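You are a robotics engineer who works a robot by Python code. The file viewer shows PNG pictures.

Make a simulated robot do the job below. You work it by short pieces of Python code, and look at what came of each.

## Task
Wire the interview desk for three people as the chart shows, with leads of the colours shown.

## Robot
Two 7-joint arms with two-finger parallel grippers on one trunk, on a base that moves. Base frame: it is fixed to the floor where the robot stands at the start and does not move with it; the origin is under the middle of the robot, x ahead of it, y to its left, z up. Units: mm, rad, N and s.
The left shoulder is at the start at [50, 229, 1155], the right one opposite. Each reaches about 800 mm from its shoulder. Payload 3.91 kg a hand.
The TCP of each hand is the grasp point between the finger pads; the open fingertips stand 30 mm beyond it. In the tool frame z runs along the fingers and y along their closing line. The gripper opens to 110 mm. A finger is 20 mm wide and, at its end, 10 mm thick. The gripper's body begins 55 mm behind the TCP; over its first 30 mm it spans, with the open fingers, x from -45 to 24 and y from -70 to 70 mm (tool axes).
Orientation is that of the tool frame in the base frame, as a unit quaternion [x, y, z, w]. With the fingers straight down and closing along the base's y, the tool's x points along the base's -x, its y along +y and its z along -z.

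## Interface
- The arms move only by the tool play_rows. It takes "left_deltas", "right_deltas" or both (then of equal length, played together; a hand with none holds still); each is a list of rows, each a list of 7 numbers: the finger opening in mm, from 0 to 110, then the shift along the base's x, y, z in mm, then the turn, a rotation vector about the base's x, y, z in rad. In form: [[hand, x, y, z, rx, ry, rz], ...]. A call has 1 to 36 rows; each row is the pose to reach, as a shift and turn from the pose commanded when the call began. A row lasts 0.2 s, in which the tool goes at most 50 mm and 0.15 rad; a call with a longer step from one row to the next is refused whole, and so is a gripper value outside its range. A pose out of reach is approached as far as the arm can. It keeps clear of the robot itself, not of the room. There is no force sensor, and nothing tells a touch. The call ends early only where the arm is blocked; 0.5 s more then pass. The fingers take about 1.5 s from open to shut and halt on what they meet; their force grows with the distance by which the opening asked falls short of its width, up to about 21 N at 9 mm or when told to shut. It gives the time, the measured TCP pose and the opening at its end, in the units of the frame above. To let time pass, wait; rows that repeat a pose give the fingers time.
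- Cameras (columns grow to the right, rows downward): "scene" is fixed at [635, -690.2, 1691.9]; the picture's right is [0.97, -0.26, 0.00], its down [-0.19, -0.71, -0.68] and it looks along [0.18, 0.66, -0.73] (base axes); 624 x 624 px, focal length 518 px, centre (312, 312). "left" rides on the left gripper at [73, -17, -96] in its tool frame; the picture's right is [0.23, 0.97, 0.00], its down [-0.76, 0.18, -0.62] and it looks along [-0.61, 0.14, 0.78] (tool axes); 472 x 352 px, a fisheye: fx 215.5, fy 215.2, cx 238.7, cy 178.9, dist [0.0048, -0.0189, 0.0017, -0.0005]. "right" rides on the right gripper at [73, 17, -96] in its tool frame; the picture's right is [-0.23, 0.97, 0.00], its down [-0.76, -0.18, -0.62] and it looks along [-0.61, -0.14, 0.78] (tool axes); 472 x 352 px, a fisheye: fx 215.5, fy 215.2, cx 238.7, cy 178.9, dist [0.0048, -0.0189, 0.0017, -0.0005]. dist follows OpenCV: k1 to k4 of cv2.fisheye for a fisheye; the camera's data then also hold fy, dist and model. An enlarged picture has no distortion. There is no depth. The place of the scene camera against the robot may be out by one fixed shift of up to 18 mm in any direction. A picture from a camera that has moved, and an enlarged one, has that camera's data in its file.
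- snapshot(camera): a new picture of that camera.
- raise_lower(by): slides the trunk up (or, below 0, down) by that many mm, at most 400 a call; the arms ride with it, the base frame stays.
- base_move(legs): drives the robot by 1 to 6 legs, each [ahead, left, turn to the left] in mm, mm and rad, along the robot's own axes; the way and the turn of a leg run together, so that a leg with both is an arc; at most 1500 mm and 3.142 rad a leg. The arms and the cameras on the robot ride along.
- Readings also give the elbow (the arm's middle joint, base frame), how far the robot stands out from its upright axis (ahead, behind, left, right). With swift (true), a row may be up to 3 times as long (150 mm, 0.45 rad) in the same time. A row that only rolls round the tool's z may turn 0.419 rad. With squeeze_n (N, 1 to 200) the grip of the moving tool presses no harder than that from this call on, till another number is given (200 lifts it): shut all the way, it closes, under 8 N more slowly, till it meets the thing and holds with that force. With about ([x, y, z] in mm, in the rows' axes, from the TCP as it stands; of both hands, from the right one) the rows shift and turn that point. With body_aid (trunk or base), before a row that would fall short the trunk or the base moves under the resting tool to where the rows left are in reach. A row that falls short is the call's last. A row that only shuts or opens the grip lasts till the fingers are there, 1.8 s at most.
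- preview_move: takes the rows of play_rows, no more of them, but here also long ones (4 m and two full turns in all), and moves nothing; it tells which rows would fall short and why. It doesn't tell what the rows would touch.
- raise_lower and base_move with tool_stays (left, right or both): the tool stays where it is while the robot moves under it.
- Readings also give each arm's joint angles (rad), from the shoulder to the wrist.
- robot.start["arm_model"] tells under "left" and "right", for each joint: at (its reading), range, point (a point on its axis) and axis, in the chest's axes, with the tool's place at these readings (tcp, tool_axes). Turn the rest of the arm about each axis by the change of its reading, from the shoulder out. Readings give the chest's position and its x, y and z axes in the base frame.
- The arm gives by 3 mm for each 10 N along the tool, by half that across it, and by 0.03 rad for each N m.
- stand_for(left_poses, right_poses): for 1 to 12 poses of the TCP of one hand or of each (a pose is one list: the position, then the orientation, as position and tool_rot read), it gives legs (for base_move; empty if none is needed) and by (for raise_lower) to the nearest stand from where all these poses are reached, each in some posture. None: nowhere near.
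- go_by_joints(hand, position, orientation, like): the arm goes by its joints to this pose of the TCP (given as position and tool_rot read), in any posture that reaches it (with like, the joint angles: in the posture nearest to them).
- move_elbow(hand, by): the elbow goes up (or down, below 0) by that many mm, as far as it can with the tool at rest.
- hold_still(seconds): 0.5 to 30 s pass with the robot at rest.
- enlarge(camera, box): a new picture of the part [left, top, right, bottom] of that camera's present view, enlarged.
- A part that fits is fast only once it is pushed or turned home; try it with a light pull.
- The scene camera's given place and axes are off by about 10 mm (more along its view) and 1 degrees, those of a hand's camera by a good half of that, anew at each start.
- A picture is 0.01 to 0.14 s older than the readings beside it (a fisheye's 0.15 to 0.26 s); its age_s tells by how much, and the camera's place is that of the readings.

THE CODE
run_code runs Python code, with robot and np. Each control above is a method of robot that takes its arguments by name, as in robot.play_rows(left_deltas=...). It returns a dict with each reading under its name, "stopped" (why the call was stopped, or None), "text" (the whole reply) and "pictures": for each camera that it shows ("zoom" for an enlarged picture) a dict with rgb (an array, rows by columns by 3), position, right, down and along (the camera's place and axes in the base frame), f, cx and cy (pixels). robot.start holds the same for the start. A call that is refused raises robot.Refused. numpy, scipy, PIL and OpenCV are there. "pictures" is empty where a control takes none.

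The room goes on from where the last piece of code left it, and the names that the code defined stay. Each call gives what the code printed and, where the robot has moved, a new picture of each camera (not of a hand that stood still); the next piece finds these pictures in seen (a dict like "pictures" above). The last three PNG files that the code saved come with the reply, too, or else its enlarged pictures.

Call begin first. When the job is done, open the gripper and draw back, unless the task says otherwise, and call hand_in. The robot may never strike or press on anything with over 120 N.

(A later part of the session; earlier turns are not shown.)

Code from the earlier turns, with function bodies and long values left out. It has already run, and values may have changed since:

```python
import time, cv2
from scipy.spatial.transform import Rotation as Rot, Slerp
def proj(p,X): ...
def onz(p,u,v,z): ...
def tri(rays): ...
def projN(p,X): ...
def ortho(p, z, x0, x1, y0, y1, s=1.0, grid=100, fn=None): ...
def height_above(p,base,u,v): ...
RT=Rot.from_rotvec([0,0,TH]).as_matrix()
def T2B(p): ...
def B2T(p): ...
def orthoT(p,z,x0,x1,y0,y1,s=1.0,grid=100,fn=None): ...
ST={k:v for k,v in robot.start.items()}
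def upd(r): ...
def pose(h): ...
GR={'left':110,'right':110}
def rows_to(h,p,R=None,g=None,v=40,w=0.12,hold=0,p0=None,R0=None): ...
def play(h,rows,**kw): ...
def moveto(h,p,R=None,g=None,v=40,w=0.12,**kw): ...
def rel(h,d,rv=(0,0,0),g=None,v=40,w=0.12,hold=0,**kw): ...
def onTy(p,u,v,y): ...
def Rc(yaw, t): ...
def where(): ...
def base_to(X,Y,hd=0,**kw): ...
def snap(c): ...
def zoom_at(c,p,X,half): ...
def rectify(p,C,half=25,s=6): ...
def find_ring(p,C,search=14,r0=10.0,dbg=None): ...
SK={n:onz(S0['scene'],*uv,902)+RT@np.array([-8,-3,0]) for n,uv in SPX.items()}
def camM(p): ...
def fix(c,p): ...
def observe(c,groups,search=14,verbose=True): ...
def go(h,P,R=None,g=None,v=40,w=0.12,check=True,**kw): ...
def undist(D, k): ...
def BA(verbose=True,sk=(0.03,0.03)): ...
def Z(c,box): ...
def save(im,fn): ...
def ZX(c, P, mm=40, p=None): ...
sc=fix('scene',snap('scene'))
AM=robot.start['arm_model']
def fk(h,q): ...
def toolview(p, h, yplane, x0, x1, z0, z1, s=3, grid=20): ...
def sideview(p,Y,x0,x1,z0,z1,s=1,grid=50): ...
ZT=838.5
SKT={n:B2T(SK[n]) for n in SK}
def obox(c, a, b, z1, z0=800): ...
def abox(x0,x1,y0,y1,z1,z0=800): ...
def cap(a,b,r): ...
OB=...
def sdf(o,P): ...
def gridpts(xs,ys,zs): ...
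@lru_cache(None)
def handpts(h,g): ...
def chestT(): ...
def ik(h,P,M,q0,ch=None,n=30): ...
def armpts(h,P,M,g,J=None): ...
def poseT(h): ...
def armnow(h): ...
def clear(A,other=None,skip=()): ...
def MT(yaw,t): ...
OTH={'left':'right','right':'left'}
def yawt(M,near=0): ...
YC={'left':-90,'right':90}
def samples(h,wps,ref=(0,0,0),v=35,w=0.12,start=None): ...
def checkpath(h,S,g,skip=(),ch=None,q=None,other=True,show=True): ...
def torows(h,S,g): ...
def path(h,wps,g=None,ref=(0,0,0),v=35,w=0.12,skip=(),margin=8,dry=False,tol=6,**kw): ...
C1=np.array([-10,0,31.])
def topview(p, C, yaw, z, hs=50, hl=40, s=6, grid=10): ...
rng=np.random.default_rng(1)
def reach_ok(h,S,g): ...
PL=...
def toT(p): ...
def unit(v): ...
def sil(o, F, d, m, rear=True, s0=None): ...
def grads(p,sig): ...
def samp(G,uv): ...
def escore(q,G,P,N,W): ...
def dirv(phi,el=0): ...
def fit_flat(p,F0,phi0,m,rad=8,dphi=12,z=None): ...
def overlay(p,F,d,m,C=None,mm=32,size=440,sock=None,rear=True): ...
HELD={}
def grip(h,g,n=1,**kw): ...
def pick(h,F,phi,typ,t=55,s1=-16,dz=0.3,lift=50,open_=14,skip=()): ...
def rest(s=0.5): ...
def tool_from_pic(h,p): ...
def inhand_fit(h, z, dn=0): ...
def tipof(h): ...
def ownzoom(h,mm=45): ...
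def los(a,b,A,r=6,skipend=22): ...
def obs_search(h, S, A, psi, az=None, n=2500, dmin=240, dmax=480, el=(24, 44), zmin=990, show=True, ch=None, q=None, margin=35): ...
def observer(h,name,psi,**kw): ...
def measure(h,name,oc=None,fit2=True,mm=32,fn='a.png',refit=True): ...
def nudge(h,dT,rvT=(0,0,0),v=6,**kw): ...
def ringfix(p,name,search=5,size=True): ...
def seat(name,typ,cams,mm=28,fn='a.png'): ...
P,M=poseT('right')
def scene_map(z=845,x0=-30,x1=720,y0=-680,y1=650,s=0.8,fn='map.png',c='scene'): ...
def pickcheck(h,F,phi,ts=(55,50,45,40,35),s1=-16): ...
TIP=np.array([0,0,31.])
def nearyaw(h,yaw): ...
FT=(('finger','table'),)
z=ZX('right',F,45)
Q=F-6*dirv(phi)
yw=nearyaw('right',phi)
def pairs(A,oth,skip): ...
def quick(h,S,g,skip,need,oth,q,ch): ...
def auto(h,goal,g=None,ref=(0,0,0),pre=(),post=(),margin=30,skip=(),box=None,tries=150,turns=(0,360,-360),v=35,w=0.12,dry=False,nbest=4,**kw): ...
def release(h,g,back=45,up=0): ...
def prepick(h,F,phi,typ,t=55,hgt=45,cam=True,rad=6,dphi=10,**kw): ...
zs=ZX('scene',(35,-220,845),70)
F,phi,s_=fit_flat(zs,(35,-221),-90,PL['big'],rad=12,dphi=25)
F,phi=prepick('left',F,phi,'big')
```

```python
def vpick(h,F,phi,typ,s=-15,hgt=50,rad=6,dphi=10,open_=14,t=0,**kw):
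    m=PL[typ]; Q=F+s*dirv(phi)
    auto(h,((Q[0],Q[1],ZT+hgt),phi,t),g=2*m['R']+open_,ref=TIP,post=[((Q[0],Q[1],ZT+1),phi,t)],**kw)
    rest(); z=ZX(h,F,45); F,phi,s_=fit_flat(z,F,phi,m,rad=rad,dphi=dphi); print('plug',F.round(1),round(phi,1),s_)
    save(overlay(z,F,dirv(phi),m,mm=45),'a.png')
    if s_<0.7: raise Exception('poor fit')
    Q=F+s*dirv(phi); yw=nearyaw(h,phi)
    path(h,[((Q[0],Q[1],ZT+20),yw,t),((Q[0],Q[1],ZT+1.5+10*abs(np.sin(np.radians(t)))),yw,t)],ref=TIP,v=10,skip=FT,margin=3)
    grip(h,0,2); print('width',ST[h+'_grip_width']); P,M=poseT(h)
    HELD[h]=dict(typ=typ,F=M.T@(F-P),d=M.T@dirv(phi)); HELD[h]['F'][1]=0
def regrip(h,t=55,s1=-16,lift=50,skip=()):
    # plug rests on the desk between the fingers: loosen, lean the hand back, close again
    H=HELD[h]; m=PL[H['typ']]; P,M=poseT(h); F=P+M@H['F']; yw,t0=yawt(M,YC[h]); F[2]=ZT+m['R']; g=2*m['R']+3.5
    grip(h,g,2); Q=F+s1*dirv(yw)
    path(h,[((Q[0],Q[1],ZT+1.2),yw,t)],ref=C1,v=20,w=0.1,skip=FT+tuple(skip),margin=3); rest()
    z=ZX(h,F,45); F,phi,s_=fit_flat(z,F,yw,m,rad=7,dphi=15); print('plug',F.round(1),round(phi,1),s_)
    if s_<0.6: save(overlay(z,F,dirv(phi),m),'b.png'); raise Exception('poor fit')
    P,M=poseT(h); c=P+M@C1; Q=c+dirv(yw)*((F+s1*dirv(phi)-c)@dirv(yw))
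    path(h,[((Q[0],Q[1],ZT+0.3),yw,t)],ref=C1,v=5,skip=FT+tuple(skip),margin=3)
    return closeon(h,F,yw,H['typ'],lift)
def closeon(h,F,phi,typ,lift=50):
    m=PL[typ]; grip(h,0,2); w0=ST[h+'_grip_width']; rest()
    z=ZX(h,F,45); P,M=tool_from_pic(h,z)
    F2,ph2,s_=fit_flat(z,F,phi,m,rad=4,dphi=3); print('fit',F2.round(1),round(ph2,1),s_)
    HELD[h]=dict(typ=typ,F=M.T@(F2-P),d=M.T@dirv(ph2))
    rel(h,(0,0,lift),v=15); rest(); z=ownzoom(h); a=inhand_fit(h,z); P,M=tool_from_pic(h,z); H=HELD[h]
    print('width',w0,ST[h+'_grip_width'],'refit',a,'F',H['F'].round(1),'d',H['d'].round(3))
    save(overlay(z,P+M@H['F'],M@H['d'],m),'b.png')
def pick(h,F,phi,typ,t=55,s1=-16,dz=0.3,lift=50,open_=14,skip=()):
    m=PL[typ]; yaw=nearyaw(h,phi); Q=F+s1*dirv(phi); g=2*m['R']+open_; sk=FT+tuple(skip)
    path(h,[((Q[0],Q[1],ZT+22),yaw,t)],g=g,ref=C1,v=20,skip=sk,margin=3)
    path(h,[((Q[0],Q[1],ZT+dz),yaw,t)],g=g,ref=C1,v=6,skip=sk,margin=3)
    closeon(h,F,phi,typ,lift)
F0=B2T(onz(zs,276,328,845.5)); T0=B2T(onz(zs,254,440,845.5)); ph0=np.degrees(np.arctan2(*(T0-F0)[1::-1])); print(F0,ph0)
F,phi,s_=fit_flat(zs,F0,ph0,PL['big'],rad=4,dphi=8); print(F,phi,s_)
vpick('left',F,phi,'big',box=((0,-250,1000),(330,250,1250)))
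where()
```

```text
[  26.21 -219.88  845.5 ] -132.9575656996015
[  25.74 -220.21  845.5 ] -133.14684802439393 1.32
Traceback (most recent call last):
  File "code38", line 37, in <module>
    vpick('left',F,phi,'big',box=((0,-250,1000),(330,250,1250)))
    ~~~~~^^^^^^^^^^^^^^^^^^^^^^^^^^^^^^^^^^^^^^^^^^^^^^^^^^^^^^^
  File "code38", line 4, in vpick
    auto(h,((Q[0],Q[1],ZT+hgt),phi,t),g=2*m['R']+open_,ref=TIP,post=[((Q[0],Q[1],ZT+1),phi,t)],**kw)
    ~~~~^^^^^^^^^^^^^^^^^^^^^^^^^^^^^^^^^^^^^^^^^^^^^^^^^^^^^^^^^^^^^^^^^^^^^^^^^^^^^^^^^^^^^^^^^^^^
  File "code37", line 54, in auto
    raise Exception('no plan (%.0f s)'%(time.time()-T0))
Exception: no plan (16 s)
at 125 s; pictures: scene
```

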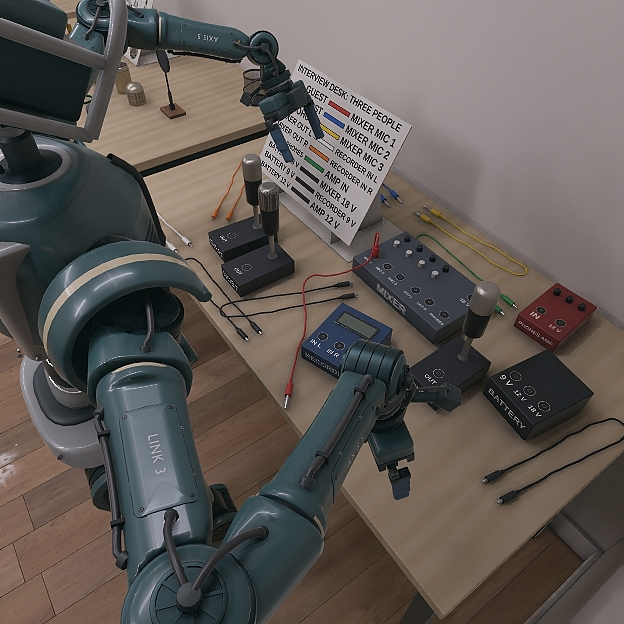

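```python
from collections import Counter
WHY=Counter()
def quick(h,S,g,skip,need,oth,q,ch):
    mc=1e9; rg=np.array(AM[h]['range']); lim=0
    for i,(P,M) in enumerate(S):
        q1,e,J=ik(h,P,M,q,ch,n=12)
        if e>2 or np.abs(q1-q).max()>0.9:
            u=np.abs((q1-rg.mean(1))/(rg[:,1]-rg[:,0])*2); WHY['ik j%s %s'%((np.where(u>0.99)[0]+1).tolist(),'end' if i>len(S)-4 else 'mid')]+=1; return None
        q=q1; lim=max(lim,np.abs((q-rg.mean(1))/(rg[:,1]-rg[:,0])*2).max())
        if need is not None:
            pr=pairs(armpts(h,P,M,g,J),oth,skip); b=[k for k,d in pr.items() if d<need[k]]
            if b: WHY[b[0]]+=1; return None
            mc=min(mc,min(pr.values()))
    return mc,lim,q
_reach_ok=reach_ok
def reach_ok(h,S,g):
    ok,t=_reach_ok(h,S,g)
    if not ok: WHY[t[:260]]+=1
    return ok,t
_auto=auto
def auto(*a,**k):
    WHY.clear()
    try: return _auto(*a,**k)
    except Exception: print(WHY.most_common(5)); raise
path('left',[((300,150,1200),100,-20),((200,-20,1200),20,10),((120,-110,1100),-70,10)],g=28)
where()
vpick('left',F,phi,'big',box=((0,-250,950),(200,0,1150)))
where()
```

```text
left rows 78 ik 1387.3 [] q [ 1.9  0.2 -1.8  1.8 -1.3  1.1  0.4]
Traceback (most recent call last):
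  File "code39", line 26, in <module>
    path('left',[((300,150,1200),100,-20),((200,-20,1200),20,10),((120,-110,1100),-70,10)],g=28)
    ~~~~^^^^^^^^^^^^^^^^^^^^^^^^^^^^^^^^^^^^^^^^^^^^^^^^^^^^^^^^^^^^^^^^^^^^^^^^^^^^^^^^^^^^^^^^
  File "code22", line 110, in path
    if not t.startswith('every row is in reach'): raise Exception('preview: '+t)
                                                  ^^^^^^^^^^^^^^^^^^^^^^^^^^^^^^
Exception: preview: left hand would fall short: row 9, 10, 11, 12, 13, 14, 15, 16, 17, 18, 19, 20, 21, 22 (row 9: joint 5, 6, 7 at its end (1 is at the shoulder); short by 4.0 mm and 0.14 rad; another posture of the arm reaches the last pose; with body_aid the robot looks for a place from which the rows are in reach)
at 125 s; pictures: scene
```

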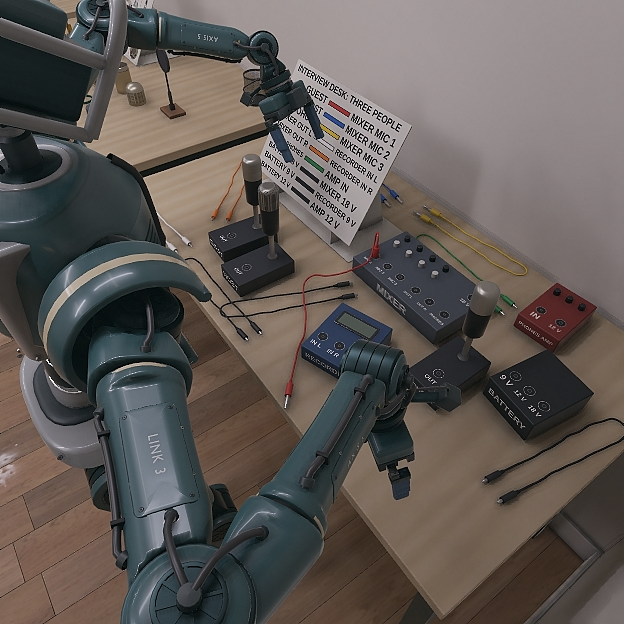

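```python
_path=path
def path(h,wps,*a,near=True,**k):
    y,_=yawt(poseT(h)[1],YC[h]); out=[]
    for wp in wps:
        if wp[1] is not None:
            y=wp[1]+(360*np.round((y-wp[1])/360) if near else 0); wp=(wp[0],y,*wp[2:])
        out.append(wp)
    return _path(h,out,*a,**k)
import inspect
def auto_exec(h,wps,*a,**k): return _path(h,wps,*a,**k)
# the planner gives explicit yaws: let it use the plain follower
_auto.__globals__['path_plain']=_path
src='''
def auto(*a,**k):
    global path
    WHY.clear(); keep=path; path=_path
    try: return _auto(*a,**k)
    except Exception: print(WHY.most_common(5)); raise
    finally: path=keep
'''
exec(src)
path('left',[((300,150,1200),100,-20),((200,-20,1200),20,10),((120,-110,1100),-70,10)],g=28)
where()
vpick('left',F,phi,'big',box=((0,-250,950),(200,0,1150)))
where()
```

```text
left rows 30 ik 0.0 [] q [ 2.   0.2 -1.9  1.8 -1.3  1.1  0.3]
left T [ 121.  -110.4 1100.6] z [ 0.06 -0.16 -0.99] x [ 0.33 -0.93  0.17] g 28.1 elb [  92.  211. 1362.] q [ 1.91  0.2  -1.84  1.84 -1.36  1.14  0.37]
right T [  19.6 -478.4 1049.5] z [ 0.17 -0.06 -0.98] x [ 0.92 -0.34  0.18] g 110.2 elb [-281. -589. 1289.] q [ 1.3   1.89 -1.47  2.38  1.38 -1.28 -2.27]
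base T [-252.  -59.] hd -0.2 chest z 1265.2 t 132.3
plan [([36, -209, 888], -133, 0)]
left rows 10 ik 0.0 [] q [ 1.5 -0.3 -2.   1.5 -1.7  1.2 -0.5]
plug [  26.6 -220.3  845.5] -133.1 1.11
left rows 5 ik 0.3 [] q [ 1.4 -0.3 -2.1  1.4 -1.7  1.1 -0.5]
width 12.7
left T [  37.1 -209.2  872.5] z [ 0.    0.01 -1.  ] x [-0.68 -0.73 -0.  ] g 12.7 elb [  75.   58. 1185.] q [ 1.32 -0.3  -2.02  1.39 -1.75  1.17 -0.53]
right T [  19.5 -478.3 1049.5] z [ 0.17 -0.06 -0.98] x [ 0.92 -0.34  0.18] g 110.2 elb [-281. -589. 1289.] q [ 1.28  1.89 -1.46  2.38  1.38 -1.28 -2.27]
base T [-252.  -59.] hd -0.2 chest z 1264.8 t 137.3
at 137 s; pictures: scene, left, a.png
```

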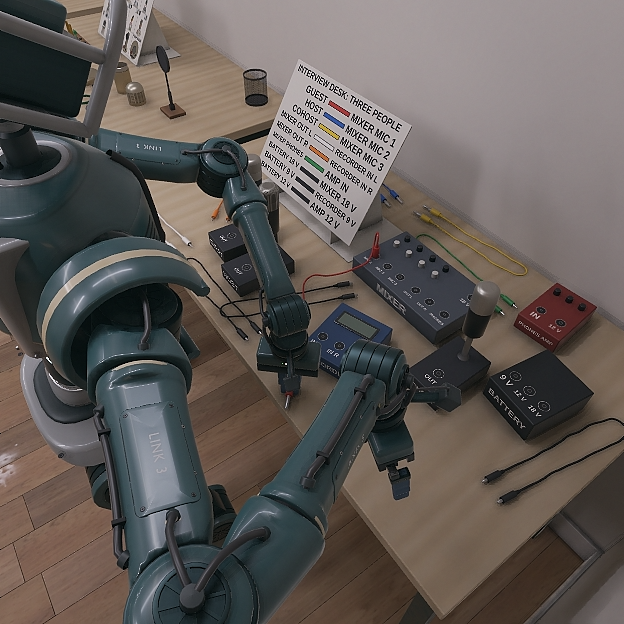

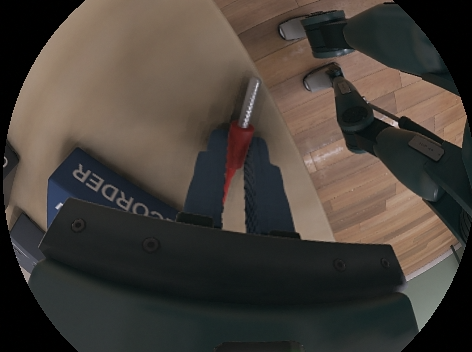

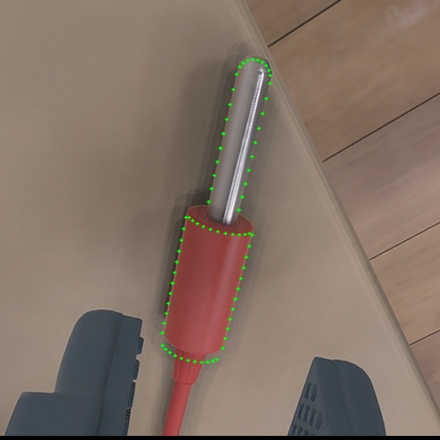

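```python
pickcheck('left',np.array([40,-185,845.5]),-97,(55,))
path('left',[((37,-205,ZT+12),None,0),((42,-170,ZT+12),-97,0),((42,-170,ZT+1.5),-97,0)],ref=TIP,v=20,skip=FT,margin=3)
regrip('left')
where()
```

```text
55 [(22, 'body', 'table'), (29, 'finger', 'rec'), (35, 'body', 'rec')]
left rows 8 ik 0.3 [(38, 'body', 'rec', 7)] q [ 1.4 -0.2 -2.1  1.5 -1.8  1.1  0.1]
left rows 10 ik 0.1 [(22, 'body', 'table', 9), (29, 'finger', 'rec', 2), (31, 'body', 'rec', 7)] q [ 1.2  0.3 -2.2  1.7 -1.9  0.  -0.2]
  now [(24, 'body', 'table'), (31, 'finger', 'rec')]
plug [  36.7 -192.1  845.5] -111.8 0.42
Traceback (most recent call last):
  File "code41", line 4, in <module>
    regrip('left')
    ~~~~~~^^^^^^^^
  File "code38", line 18, in regrip
    if s_<0.6: save(overlay(z,F,dirv(phi),m),'b.png'); raise Exception('poor fit')
                                                       ^^^^^^^^^^^^^^^^^^^^^^^^^^^
Exception: poor fit
at 143 s; pictures: scene, left, b.png
```

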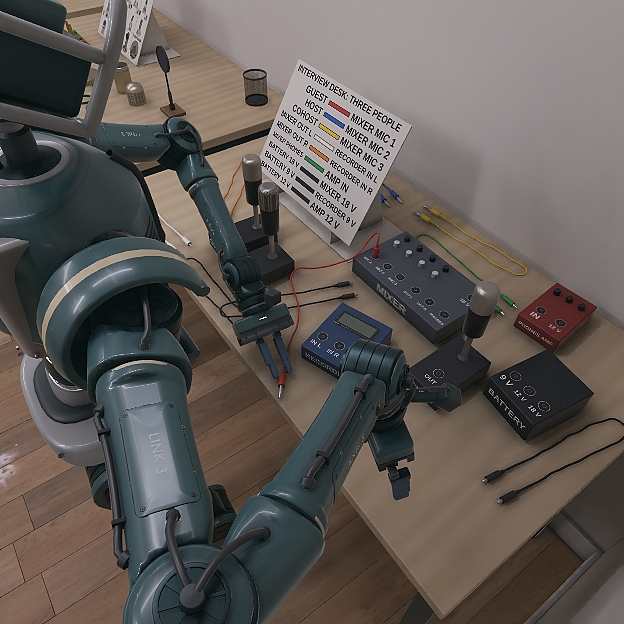

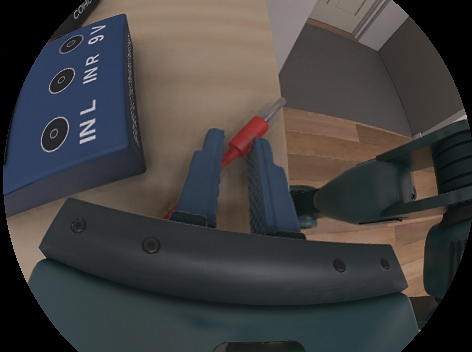

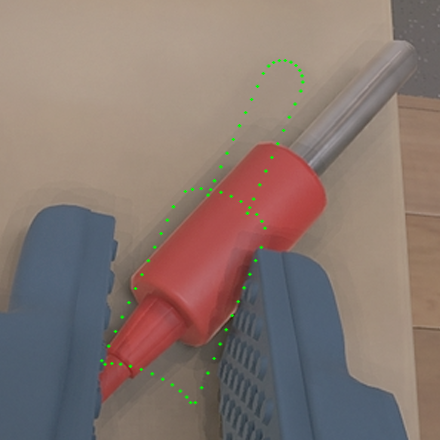

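```python
grip('left',36,2); rel('left',(0,0,35),v=12); rest()
z=ZX('left',(30,-195,845),45); F,phi,s_=fit_flat(z,(28,-197),-132,PL['big'],rad=10,dphi=20); print(F,phi,s_)
save(overlay(z,F,dirv(phi),PL['big'],mm=45),'a.png')
for y in(phi,phi+10,phi+20): print(round(y)); pickcheck('left',F-16*dirv(phi)+16*dirv(y),y,(55,50,45))
```

```text
[  23.58 -193.79  845.5 ] -137.8248465387176 1.12
-138
55 [(-13, 'body', 'rec'), (-1, 'finger', 'rec'), (22, 'body', 'table')]
50 [(-6, 'body', 'rec'), (5, 'finger', 'rec'), (29, 'body', 'table')]
45 [(-1, 'body', 'rec'), (12, 'finger', 'rec'), (37, 'wrist', 'rec')]
-128
55 [(-13, 'body', 'rec'), (4, 'finger', 'rec'), (22, 'body', 'table')]
50 [(-6, 'body', 'rec'), (6, 'finger', 'rec'), (29, 'body', 'table')]
45 [(0, 'body', 'rec'), (12, 'finger', 'rec'), (37, 'body', 'table')]
-118
55 [(0, 'body', 'rec'), (14, 'finger', 'rec'), (22, 'body', 'table')]
50 [(-3, 'body', 'rec'), (14, 'finger', 'rec'), (29, 'body', 'table')]
45 [(0, 'body', 'rec'), (16, 'finger', 'rec'), (37, 'body', 'table')]
at 146 s; pictures: scene, left, a.png
```

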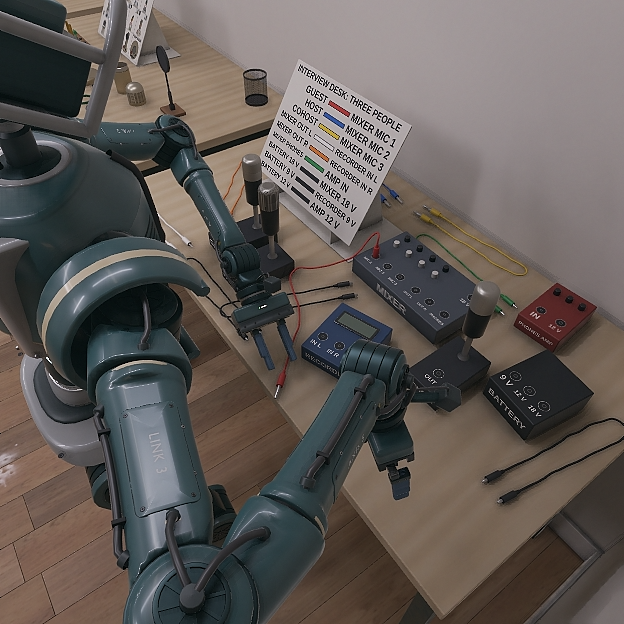

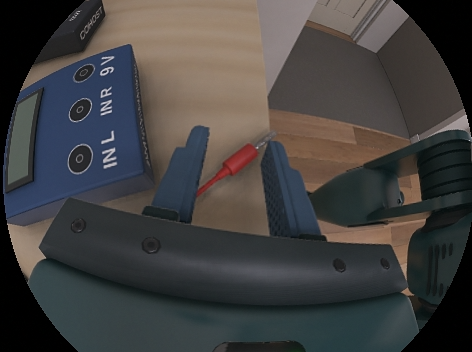

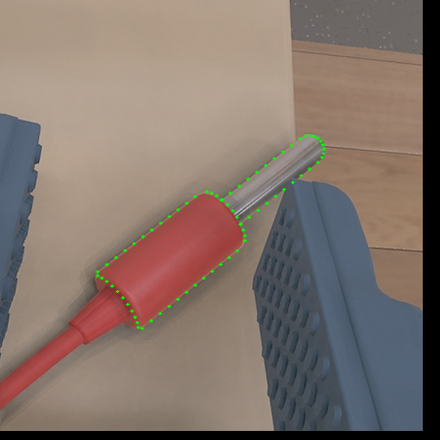

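```python
def S1(t): return -(4.5+20*np.cos(np.radians(t)))
for t in(40,35,30): pickcheck('left',F,phi,(t,),s1=S1(t))
def inscheck(h,name,typ,t,psis):
    m=PL[typ]; M0=MT(0,t); Fh=M0.T@(np.array([-S1(t),0,m['R']-0.3])+M0@C1)
    for psi in psis:
        M=MT(psi,t-90); P=SKT[name]-M@Fh; own=[k for k in OB if k in('mixer','rec','bat','amp','cobase','hostbase','guestbase') and sdf(OB[k],SKT[name][None]-[0,0,3])[0]<0][0]
        print(name,psi,[(round(d),k,n) for d,k,n in clear(armpts(h,P,M,12),None,(('finger',own),))[:3]])
inscheck('left','GUEST','big',35,(150,165,180))
Q=F+S1(35)*dirv(phi)
path('left',[((Q[0],Q[1],ZT+45),phi,35)],ref=C1,g=30)
pick('left',F,phi,'big',t=35,s1=S1(35))
```

```text
40 [(-1, 'body', 'rec'), (16, 'finger', 'rec'), (43, 'wrist', 'rec')]
35 [(4, 'body', 'rec'), (21, 'finger', 'rec'), (48, 'wrist', 'rec')]
30 [(11, 'body', 'rec'), (26, 'finger', 'rec'), (53, 'wrist', 'rec')]
GUEST 150 [(45, 'body', 'guestbase'), (47, 'finger', 'table'), (48, 'finger', 'gueststem')]
GUEST 165 [(47, 'finger', 'table'), (48, 'body', 'guestbase'), (51, 'cam', 'table')]
GUEST 180 [(41, 'body', 'hostbase'), (47, 'finger', 'table'), (51, 'cam', 'table')]
left rows 7 ik 0.1 [(28, 'finger', 'rec', 0), (38, 'finger', 'table', 0), (39, 'body', 'rec', 1)] q [ 1.4  0.1 -2.   1.5 -1.1  0.8 -1.2]
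left rows 2 ik 0.0 [(26, 'body', 'rec', 1), (33, 'finger', 'rec', 1)] q [ 1.3  0.1 -1.9  1.5 -1.2  0.9 -1.2]
left rows 4 ik 0.1 [(4, 'body', 'rec', 3), (21, 'finger', 'rec', 3)] q [ 1.2  0.1 -1.9  1.4 -1.2  0.9 -1.3]
  now [(5, 'body', 'rec'), (22, 'finger', 'rec')]
fit [  24.3 -192.9  845.5] -138.9 1.18
width 12.7 12.6 refit (array([ 0.  , -0.11,  0.03]), np.float64(1.45)) F [10.9 -0.7 37.4] d [0.82 0.02 0.57]
at 155 s; pictures: scene, left, b.png
```

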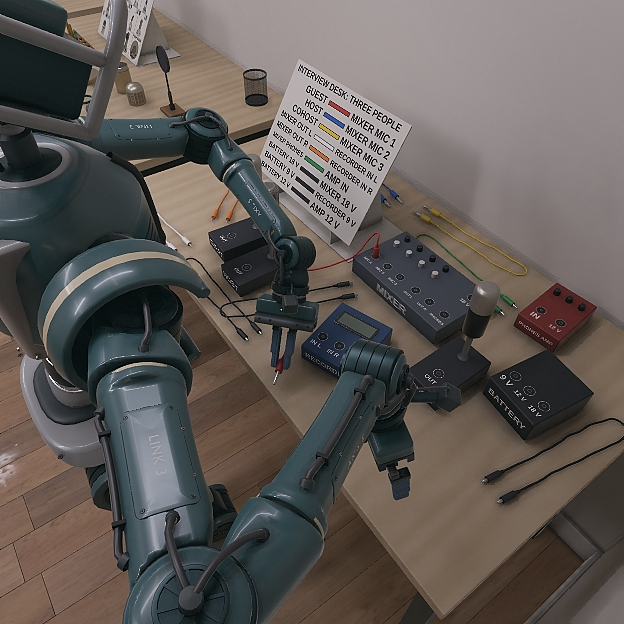

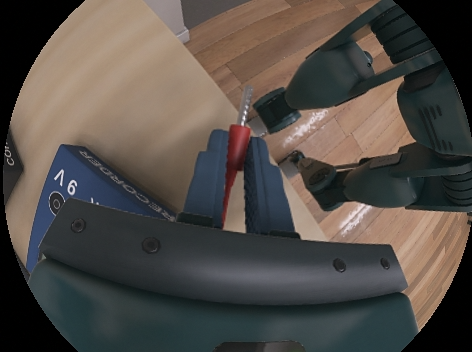

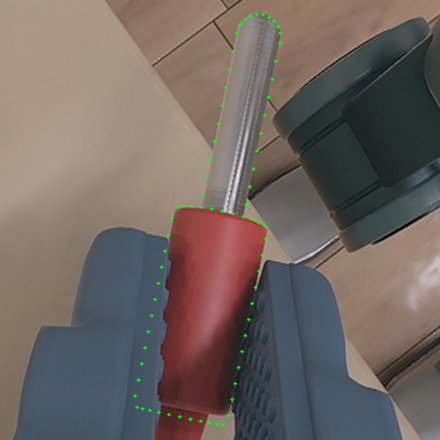

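```python
def hover(h,name,psi,up=25,**kw):
    H=HELD[h]; a=np.degrees(np.arctan2(H['d'][0],H['d'][2])); S=SKT[name]
    auto(h,(S+[0,0,up],psi,-a),ref=tipof(h),post=[(S+[0,0,-PL[H['typ']]['Lp']-8],psi,-a)],v=kw.pop('v',28),**kw); rest()
S=SKT['GUEST']
hover('left','GUEST',155,up=25,pre=[((70,-90,960),None,10),((105,60,950),185,-45)],box=((60,100,915),(150,230,960)))
nudge('left',(0,0,-15))
me=measure('left','GUEST','scene'); where()
```

```text
[(('cam', 'hostmic'), 150)]
Traceback (most recent call last):
  File "code44", line 6, in <module>
    hover('left','GUEST',155,up=25,pre=[((70,-90,960),None,10),((105,60,950),185,-45)],box=((60,100,915),(150,230,960)))
    ~~~~~^^^^^^^^^^^^^^^^^^^^^^^^^^^^^^^^^^^^^^^^^^^^^^^^^^^^^^^^^^^^^^^^^^^^^^^^^^^^^^^^^^^^^^^^^^^^^^^^^^^^^^^^^^^^^^^
  File "code44", line 4, in hover
    auto(h,(S+[0,0,up],psi,-a),ref=tipof(h),post=[(S+[0,0,-PL[H['typ']]['Lp']-8],psi,-a)],v=kw.pop('v',28),**kw); rest()
    ~~~~^^^^^^^^^^^^^^^^^^^^^^^^^^^^^^^^^^^^^^^^^^^^^^^^^^^^^^^^^^^^^^^^^^^^^^^^^^^^^^^^^^^^^^^^^^^^^^^^^^^^^^^^
  File "code37", line 54, in auto
    raise Exception('no plan (%.0f s)'%(time.time()-T0))
Exception: no plan (47 s)
at 155 s; pictures: none, as the robot has not moved
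```

```python
src='''
def auto(h,goal,**k):
    global path
    WHY.clear(); keep=path; path=_path
    y,_=yawt(poseT(h)[1],YC[h]); out=[]
    for wp in k.get('pre',()):
        if wp[1] is not None: y=wp[1]+360*np.round((y-wp[1])/360); wp=(wp[0],y,*wp[2:])
        out.append(wp)
    k['pre']=out
    try: return _auto(h,goal,**k)
    except Exception: print(WHY.most_common(5)); raise
    finally: path=keep
'''
exec(src)
hover('left','GUEST',155,up=25,pre=[((70,-90,960),None,0),((105,60,940),180,-45)],box=((60,100,915),(150,230,960)),tries=40)
nudge('left',(0,0,-15))
me=measure('left','GUEST','scene'); where()
```

```text
[('ik j[3, 4, 5] mid', 18), ('ik j[3, 4] mid', 10), ('ik j[4] mid', 5), (('finger', 'hostmic'), 4), ('ik j[4, 5] mid', 2)]
Traceback (most recent call last):
  File "code45", line 16, in <module>
    hover('left','GUEST',155,up=25,pre=[((70,-90,960),None,0),((105,60,940),180,-45)],box=((60,100,915),(150,230,960)),tries=40)
    ~~~~~^^^^^^^^^^^^^^^^^^^^^^^^^^^^^^^^^^^^^^^^^^^^^^^^^^^^^^^^^^^^^^^^^^^^^^^^^^^^^^^^^^^^^^^^^^^^^^^^^^^^^^^^^^^^^^^^^^^^^^^
  File "code44", line 4, in hover
    auto(h,(S+[0,0,up],psi,-a),ref=tipof(h),post=[(S+[0,0,-PL[H['typ']]['Lp']-8],psi,-a)],v=kw.pop('v',28),**kw); rest()
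    ~~~~^^^^^^^^^^^^^^^^^^^^^^^^^^^^^^^^^^^^^^^^^^^^^^^^^^^^^^^^^^^^^^^^^^^^^^^^^^^^^^^^^^^^^^^^^^^^^^^^^^^^^^^^
  File "code37", line 54, in auto
    raise Exception('no plan (%.0f s)'%(time.time()-T0))
Exception: no plan (6 s)
at 155 s; pictures: none, as the robot has not moved
```

```python
rel('left',(0,0,40),v=20)
r=base_to(-370,-40,tool_stays='left'); where()
hover('left','GUEST',160,up=25,pre=[((70,-90,960),None,0),((115,60,940),185,-40)],box=((60,100,915),(150,230,960)),tries=40)
nudge('left',(0,0,-15))
me=measure('left','GUEST','scene'); where()
```

```text
left T [  43.8 -173.6  962.1] z [-0.42 -0.38 -0.82] x [-0.61 -0.55  0.57] g 12.6 elb [ -17.  152. 1199.] q [ 1.38 -0.05 -1.77  1.04 -1.02  1.19 -1.49]
right T [ -96.5 -456.8 1048.9] z [ 0.17 -0.06 -0.98] x [ 0.92 -0.34  0.18] g 110.2 elb [-397. -568. 1285.] q [ 1.29  1.89 -1.45  2.38  1.39 -1.29 -2.27]
base T [-373.  -40.] hd -0.1 chest z 1261.8 t 158.4
[('ik j[5] mid', 17), (('finger', 'hostmic'), 10), ('ik j[3, 5] mid', 7), ('ik j[5] end', 6)]
Traceback (most recent call last):
  File "code46", line 4, in <module>
    hover('left','GUEST',160,up=25,pre=[((70,-90,960),None,0),((115,60,940),185,-40)],box=((60,100,915),(150,230,960)),tries=40)
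    ~~~~~^^^^^^^^^^^^^^^^^^^^^^^^^^^^^^^^^^^^^^^^^^^^^^^^^^^^^^^^^^^^^^^^^^^^^^^^^^^^^^^^^^^^^^^^^^^^^^^^^^^^^^^^^^^^^^^^^^^^^^^
  File "code44", line 4, in hover
    auto(h,(S+[0,0,up],psi,-a),ref=tipof(h),post=[(S+[0,0,-PL[H['typ']]['Lp']-8],psi,-a)],v=kw.pop('v',28),**kw); rest()
    ~~~~^^^^^^^^^^^^^^^^^^^^^^^^^^^^^^^^^^^^^^^^^^^^^^^^^^^^^^^^^^^^^^^^^^^^^^^^^^^^^^^^^^^^^^^^^^^^^^^^^^^^^^^^
  File "code37", line 54, in auto
    raise Exception('no plan (%.0f s)'%(time.time()-T0))
Exception: no plan (6 s)
at 158 s; pictures: scene, right, left
```

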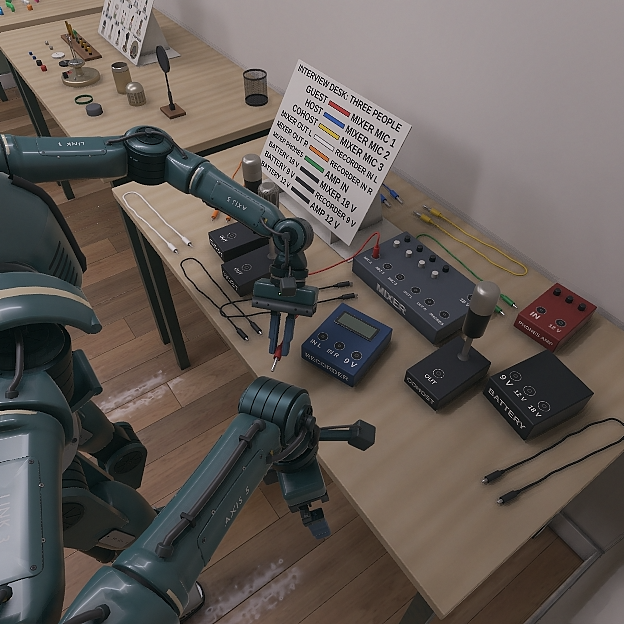

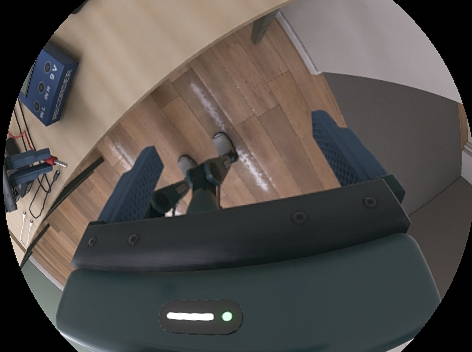

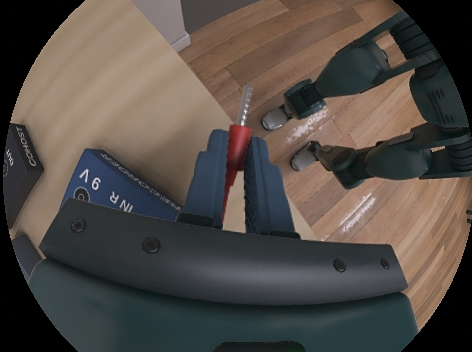

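```python
def ik(h,P,M,q0,ch=None,n=30):
    cp,cM=ch if ch is not None else chestT(); p=cM.T@(P-cp); Mt=cM.T@M; q=np.array(q0,float); rg=np.array(AM[h]['range']); half=(rg[:,1]-rg[:,0])/2
    for i in range(n):
        pp,R,pts,ax=fk(h,q); e=np.r_[(p-pp)/300,Rot.from_matrix(Mt@R.T).as_rotvec()]
        if np.abs(e).max()<5e-4 and i>1: break
        J=np.vstack([np.cross(ax,pp-pts).T/300,ax.T]); u=(q-rg.mean(1))/half; W=1/(1+8*u**6)
        Jp=W[:,None]*J.T@np.linalg.inv(J*W@J.T+1e-3*np.eye(6)); dq=Jp@e
        if i<2:
            nv=np.linalg.svd(J)[2][-1]; dq=dq+nv*np.clip(nv@(-0.25*u**5),-0.08,0.08)
        dq*=min(1,0.4/max(1e-9,np.abs(dq).max())); q=np.clip(q+dq,rg[:,0],rg[:,1])
    pp,R,pts,ax=fk(h,q)
    return q,np.linalg.norm(p-pp)+300*np.linalg.norm(Rot.from_matrix(Mt@R.T).as_rotvec()),cp+pts@cM.T
S=SKT['GUEST']; T=tipof('left')
for wps in ([((70,-90,960),-138,0),((105,60,940),-175,-45),(S+[0,0,25],-200,-55)],
            [((70,-90,960),-190,0),((90,20,940),-230,-50),((100,160,940),-210,-55),(S+[0,0,25],-200,-55)],
            [((100,-40,960),-180,-20),((80,120,930),-180,-55),(S+[0,0,25],-200,-55)]):
    _path('left',wps,ref=T,dry=True)
```

```text
left rows 21 ik 22.9 [] q [ 0.7  1.2 -1.2  2.  -2.8  0.5 -2.1]
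left hand would fall short: row 18, 19 (row 18: joint 5 at its end (1 is at the shoulder); short by 13.0 mm and 0.035 rad; another posture of the arm reaches the last pose; with body_aid the robot looks for a place from which the rows are in reach)
left rows 29 ik 0.2 [] q [ 0.6  1.2 -1.1  2.  -2.7  0.5 -2.3]
every row is in reach
left rows 22 ik 119.0 [] q [ 0.4  1.1 -0.7  2.  -2.6  0.6 -2.5]
left hand would fall short: row 17, 18, 19, 20, 21, 22, 23 (row 17: joint 3, 5 at its end (1 is at the shoulder); short by 11.0 mm and 0.035 rad; another posture of the arm reaches the last pose; with body_aid the robot looks for a place from which the rows are in reach)
at 158 s; pictures: scene
```

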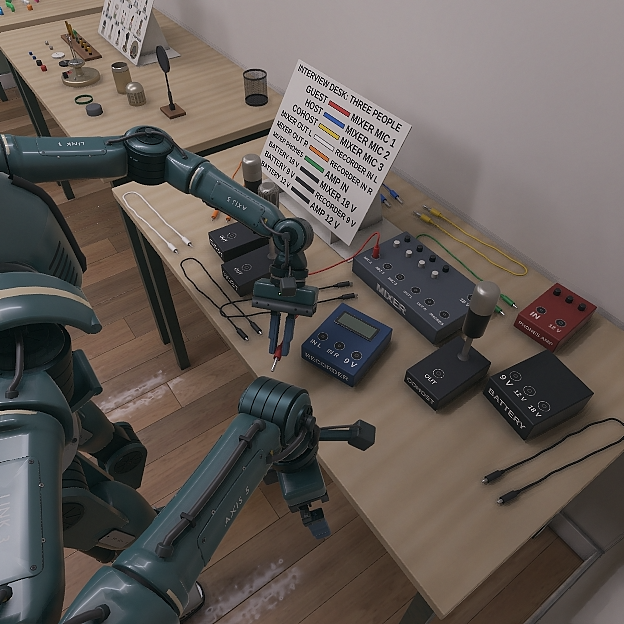

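```python
_path('left',[((70,-90,960),-190,0),((90,20,940),-230,-50),((100,160,940),-220,-55),(S+[0,0,25],-210,-55)],ref=T,v=28)
nudge('left',(0,0,-15))
me=measure('left','GUEST','scene'); where()
```

```text
left rows 30 ik 0.1 [(39, 'finger', 'guestmic', 29)] q [ 1.   1.3 -1.5  1.9 -2.5  0.3 -2.5]
  ring? left (90, 0.04, np.float64(10.57))
own: refit (array([-0.17, -0.27, -0.63]), np.float64(1.37)) ring None tip-hole [-0.22  1.44 11.6 ] axis [-0.    0.01 -1.  ]
side: range,pitch,y [-0.89  0.4   0.11] score 0.76 ring (90, np.float64(10.19)) tip-hole [-0.98  1.78 11.94] axis [-0.01  0.02 -1.  ]
left T [134.9 239.9 950.5] z [ 0.71 -0.41 -0.58] x [-0.5   0.29 -0.82] g 12.8 elb [-218.  474. 1196.] q [ 1.01  1.23 -1.57  1.85 -2.61  0.22 -2.36]
right T [ -96.6 -456.4 1049. ] z [ 0.17 -0.06 -0.98] x [ 0.92 -0.34  0.18] g 110.2 elb [-397. -567. 1287.] q [ 1.3   1.89 -1.44  2.38  1.4  -1.3  -2.27]
base T [-373.  -40.] hd -0.1 chest z 1259.8 t 166.4
at 166 s; pictures: scene, left, a.png
```

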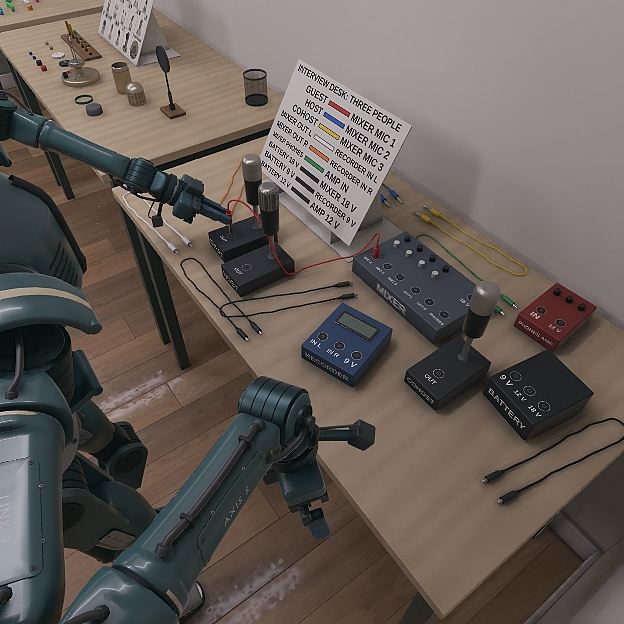

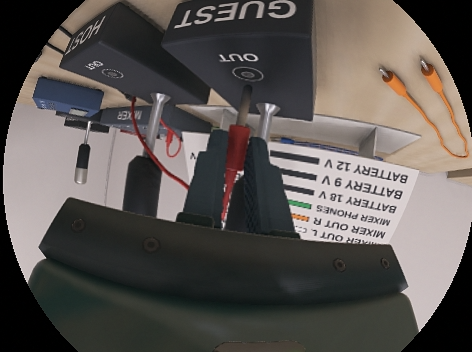

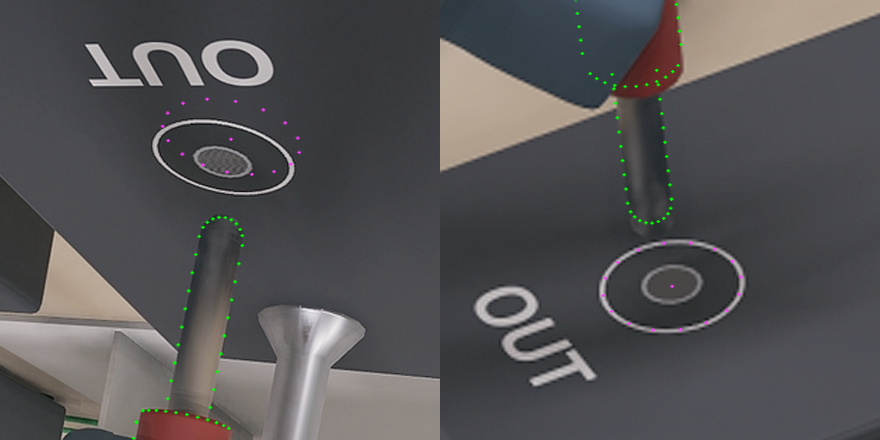

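```python
def ringfix(p,name,search=7,size=True):
    f=find_ring(p,SK[name],search,r0=10.2)
    if f is None or f['n']<30 or f['res']>0.16 or abs(f['r']-10.22)>(0.8 if f['n']>55 else 0.4): print('  ring?',p['cam'],f and (f['n'],round(f['res'],2),round(f['r'],2))); return p,None
    q=dict(p); w=p['position']-f['X']; k=10.22/f['r']
    k=1+(k-1)*((0.9 if f['n']>68 else 0.6 if f['n']>55 else 0.2) if size else 0)
    q['position']=SK[name]+w*k
    return q,f
me=measure('left','GUEST','scene',fn='a.png')
e=me['tip']-S; nudge('left',(-e[0],-e[1],3.5-e[2]),np.cross(me['d'],[0,0,-1])*0.7)
me=measure('left','GUEST','scene',fn='b.png')
```

```text
own: refit (array([ 0., -0.,  0.]), np.float64(1.38)) ring (90, np.float64(10.57)) tip-hole [-2.06  2.92  9.58] axis [-0.    0.01 -1.  ]
side: range,pitch,y [1.56 0.29 0.12] score 1.01 ring (90, np.float64(10.19)) tip-hole [-0.74  2.34  8.98] axis [-0.01  0.02 -1.  ]
own: refit (array([0.13, 0.  , 0.18]), np.float64(1.38)) ring (81, np.float64(10.63)) tip-hole [-2.42 -0.29  2.92] axis [ 0. -0. -1.]
side: range,pitch,y [1.57 0.22 0.22] score 0.98 ring (81, np.float64(10.19)) tip-hole [-1.09 -0.88  2.33] axis [ 0.  0. -1.]
at 168 s; pictures: scene, left, a.png, b.png
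```

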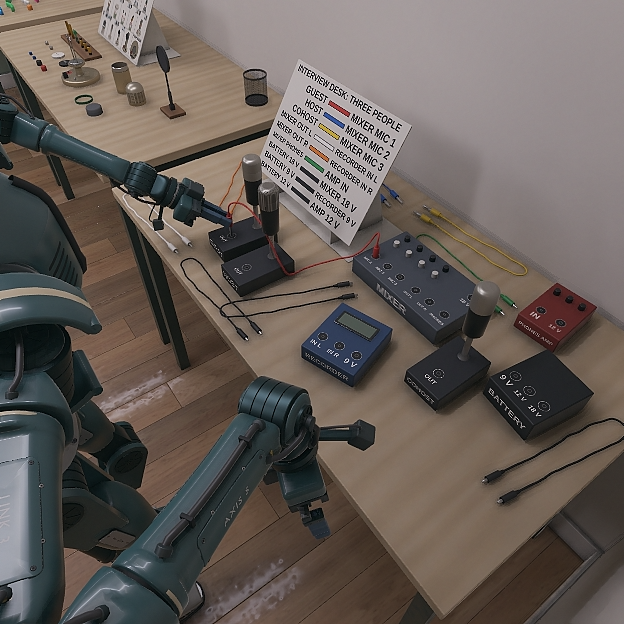

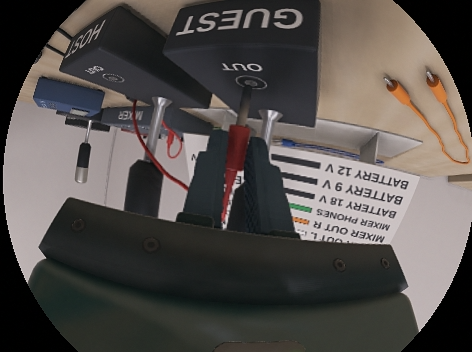

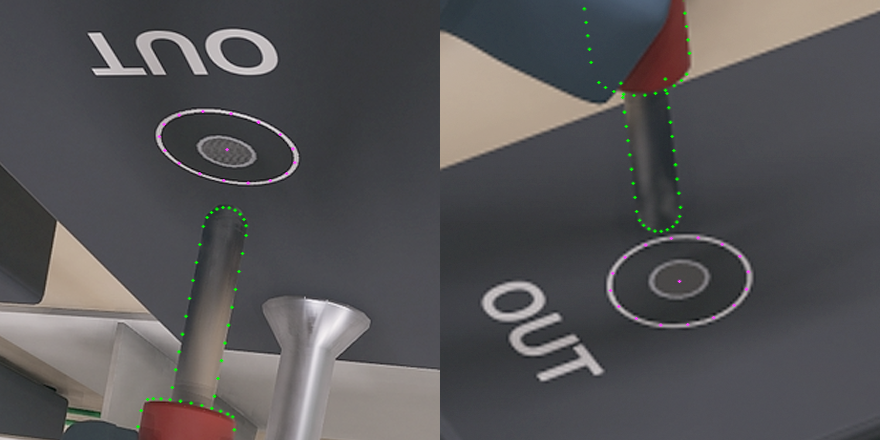

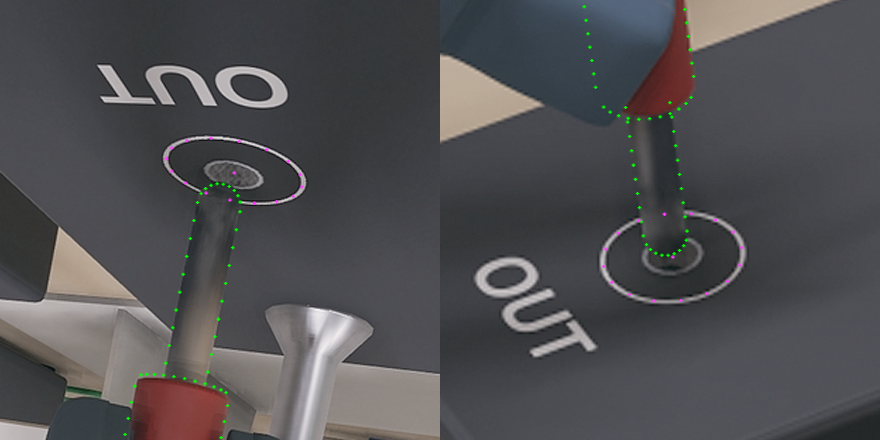

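```python
def align(h,name,oc,zt=3.0,tol=0.5,n=4,me=None,rot=True):
    S=SKT[name]
    for i in range(n):
        if me is None: me=measure(h,name,oc,fn='a.png')
        if not me['ok']: raise Exception('no ring')
        e=me['tip']-S; rv=np.cross(me['d'],[0,0,-1])
        if np.hypot(*e[:2])<tol and abs(e[2]-zt)<1.5 and np.linalg.norm(rv)<0.025: return me
        if np.hypot(*e[:2])>8 or np.linalg.norm(rv)>0.16: raise Exception('large error')
        nudge(h,(-e[0],-e[1],zt-e[2]),rv*0.8 if (rot and np.linalg.norm(rv)>0.015) else (0,0,0)); me=None
    return measure(h,name,oc,fn='a.png')
def camz(h): return (tool_from_pic(h,fix(h,snap(h)))[0][2]+poseT(h)[0][2])/2
def push(h,name,me,extra=7.0,oc=None,stop_first=False):
    m=PL[HELD[h]['typ']]; S=SKT[name]; e=me['tip']-S; z0=camz(h); need=e[2]+m['Lp']; cmd=0; log=[]
    d1=e[2]+min(7,m['Lp']*0.6)
    nudge(h,(-e[0]*0.7,-e[1]*0.7,-d1),v=2); cmd+=d1; tr=z0-camz(h); log.append((round(cmd,1),round(tr,1)))
    m1=measure(h,name,oc,fit2=False,refit=False,fn='b.png')
    if stop_first or cmd-tr>4.5: print('need',need,log); raise Exception('stopped after first step')
    d2=need+3-cmd; nudge(h,(0,0,-d2),v=3); cmd+=d2; tr=z0-camz(h); log.append((round(cmd,1),round(tr,1)))
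    while cmd<need+extra-0.1:
        d3=min(2,need+extra-cmd); nudge(h,(0,0,-d3),v=2); cmd+=d3; tr=z0-camz(h); log.append((round(cmd,1),round(tr,1)))
    print('need',round(need,1),'cmd/travel',[(float(a),float(b)) for a,b in log])
    nudge(h,(0,0,min(max(cmd-tr-1,0),extra+2)),v=3)
    return log
me=align('left','GUEST','scene',me=me)
push('left','GUEST',me,oc='scene')
release('left',26,22); rest()
seat('GUEST','big',['left','scene'],fn='c.png');
```

```text
own: refit (array([-0.04, -0.  ,  0.16]), np.float64(1.36)) ring (85, np.float64(10.32)) tip-hole [-0.02  0.86  4.06] axis [ 0.01  0.   -1.  ]
side: range,pitch,y [ 1.29  0.2  -0.21] score 0.97 ring (81, np.float64(10.19)) tip-hole [1.08 0.37 3.58] axis [ 0.  0. -1.]
own: refit (array([ 0.09, -0.  , -0.16]), np.float64(1.36)) ring (82, np.float64(10.45)) tip-hole [-0.87 -0.15  2.87] axis [ 0.  0. -1.]
side: range,pitch,y [1.4  0.28 0.09] score 1.01 ring (81, np.float64(10.19)) tip-hole [ 0.31 -0.68  2.35] axis [-0.  0. -1.]
own: refit (array([-0.01,  0.01, -0.05]), np.float64(1.38)) ring (87, np.float64(10.34)) tip-hole [-0.08  0.77  4.51] axis [ 0. -0. -1.]
side: range,pitch,y [ 1.3   0.28 -0.07] score 1.03 ring (81, np.float64(10.19)) tip-hole [1.02 0.27 4.02] axis [-0.  0. -1.]
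own: refit (array([-0.16, -0.02,  0.06]), np.float64(1.38)) ring (83, np.float64(10.41)) tip-hole [-2.58  0.22  4.16] axis [ 0.  0. -1.]
side: range,pitch,y [1.35 0.34 0.11] score 0.99 ring (81, np.float64(10.19)) tip-hole [-1.43 -0.3   3.65] axis [-0.  0. -1.]
own: refit None ring (81, np.float64(10.44)) tip-hole [-1.31  0.86 -6.12] axis [ 0.  0. -1.]
need 33.4 cmd/travel [(10.7, 10.4), (36.4, 32.1), (38.4, 34.1), (40.4, 34.6)]
at 182 s; pictures: scene, left, a.png, b.png, c.png
```

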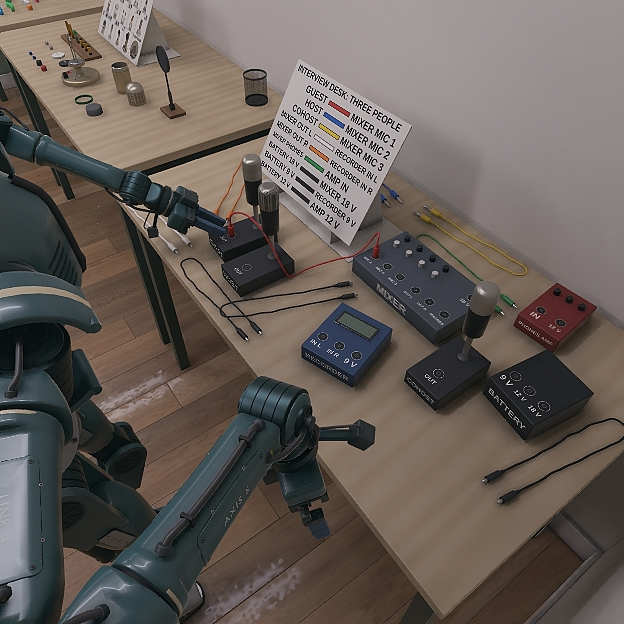

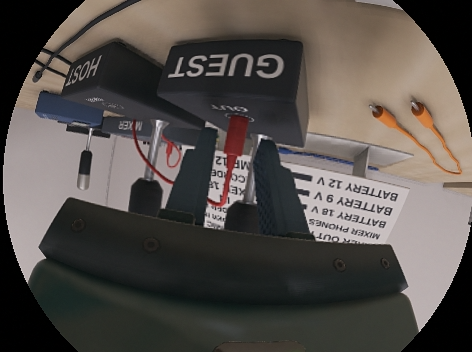

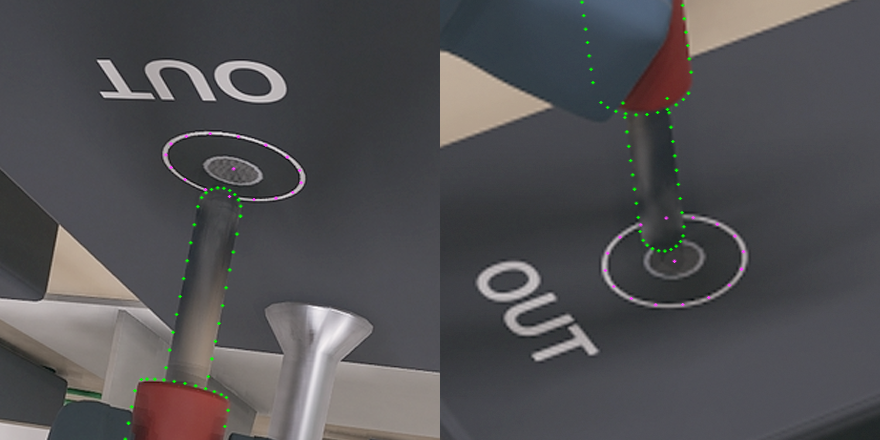

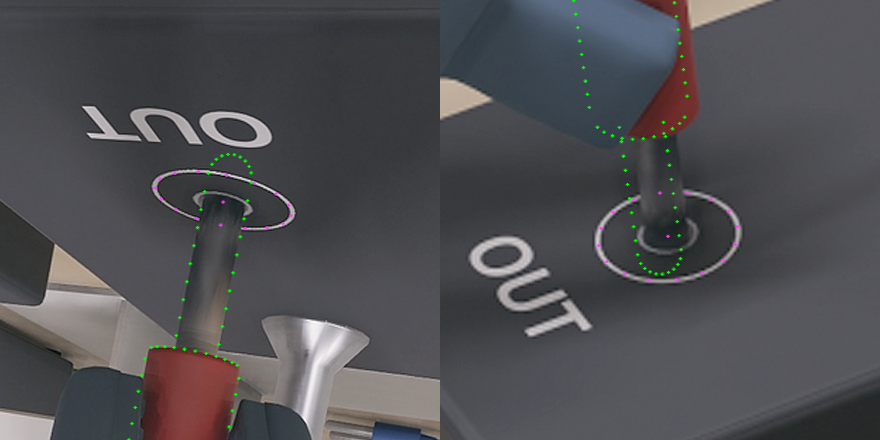

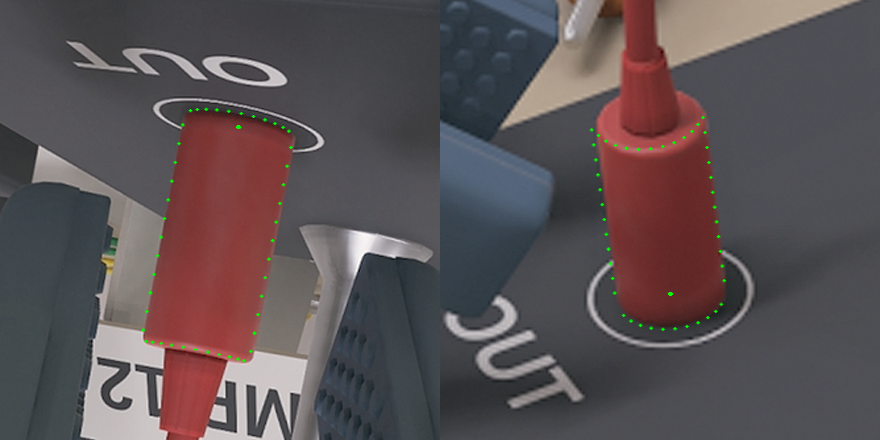

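```python
def seatfit(name,typ,c,show=None):
    # height of the plug's rear rim and front rim above the socket plane
    S=SKT[name]; m=PL[typ]; z=ZX(c,S+[0,0,14],30); z,f=ringfix(z,name,size=False,search=4); q=toT(z); px=q['f']/np.linalg.norm(S-q['position']); G=grads(z,max(0.9,0.15*px)); d=np.array([0,0,-1.])
    P,N,W=sil(q['position'],S,d,m); out=[]
    for sl in(slice(53,64),slice(64,75)):
        hs=np.arange(-2.5,4,0.05); sc_=escore(q,G,P[sl][None]+hs[:,None,None]*np.array([0,0,1.]),N[sl][None],W[sl]); out.append(round(float(hs[sc_.argmax()]),2))
    mm=dict(m); mm['Lp']=mm['r']=0.01
    return out,overlay(z,S+[0,0,.01],d,mm,C=S+[0,0,14],mm=24)
a1=seatfit('GUEST','big','scene'); a2=seatfit('MIC1','big','scene'); a3=seatfit('GUEST','big','left'); print(a1[0],a2[0],a3[0])
P,M=poseT('left'); rel('left',RT@(M[:,2]*22+[0,0,1.5]),v=8); grip('left',0,2); z0=camz('left')
for i in range(4):
    nudge('left',(0,0,-2.5),v=2); print(round(z0-camz('left'),1),end=' ')
nudge('left',(0,0,9),v=3); release('left',26,22); rest()
b1=seatfit('GUEST','big','scene'); b3=seatfit('GUEST','big','left'); print(b1[0],b3[0])
save(np.hstack([a2[1],a1[1],b1[1]]),'a.png'); save(np.hstack([a3[1],b3[1]]),'b.png')
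```

```text
ring? left None
[-2.4, -0.9] [-2.5, -1.3] [0.75, 0.7]
0.5 1.5 0.6 0.4   ring? left None
[-2.4, -0.95] [1.75, 1.55]
at 192 s; pictures: scene, a.png, b.png
```

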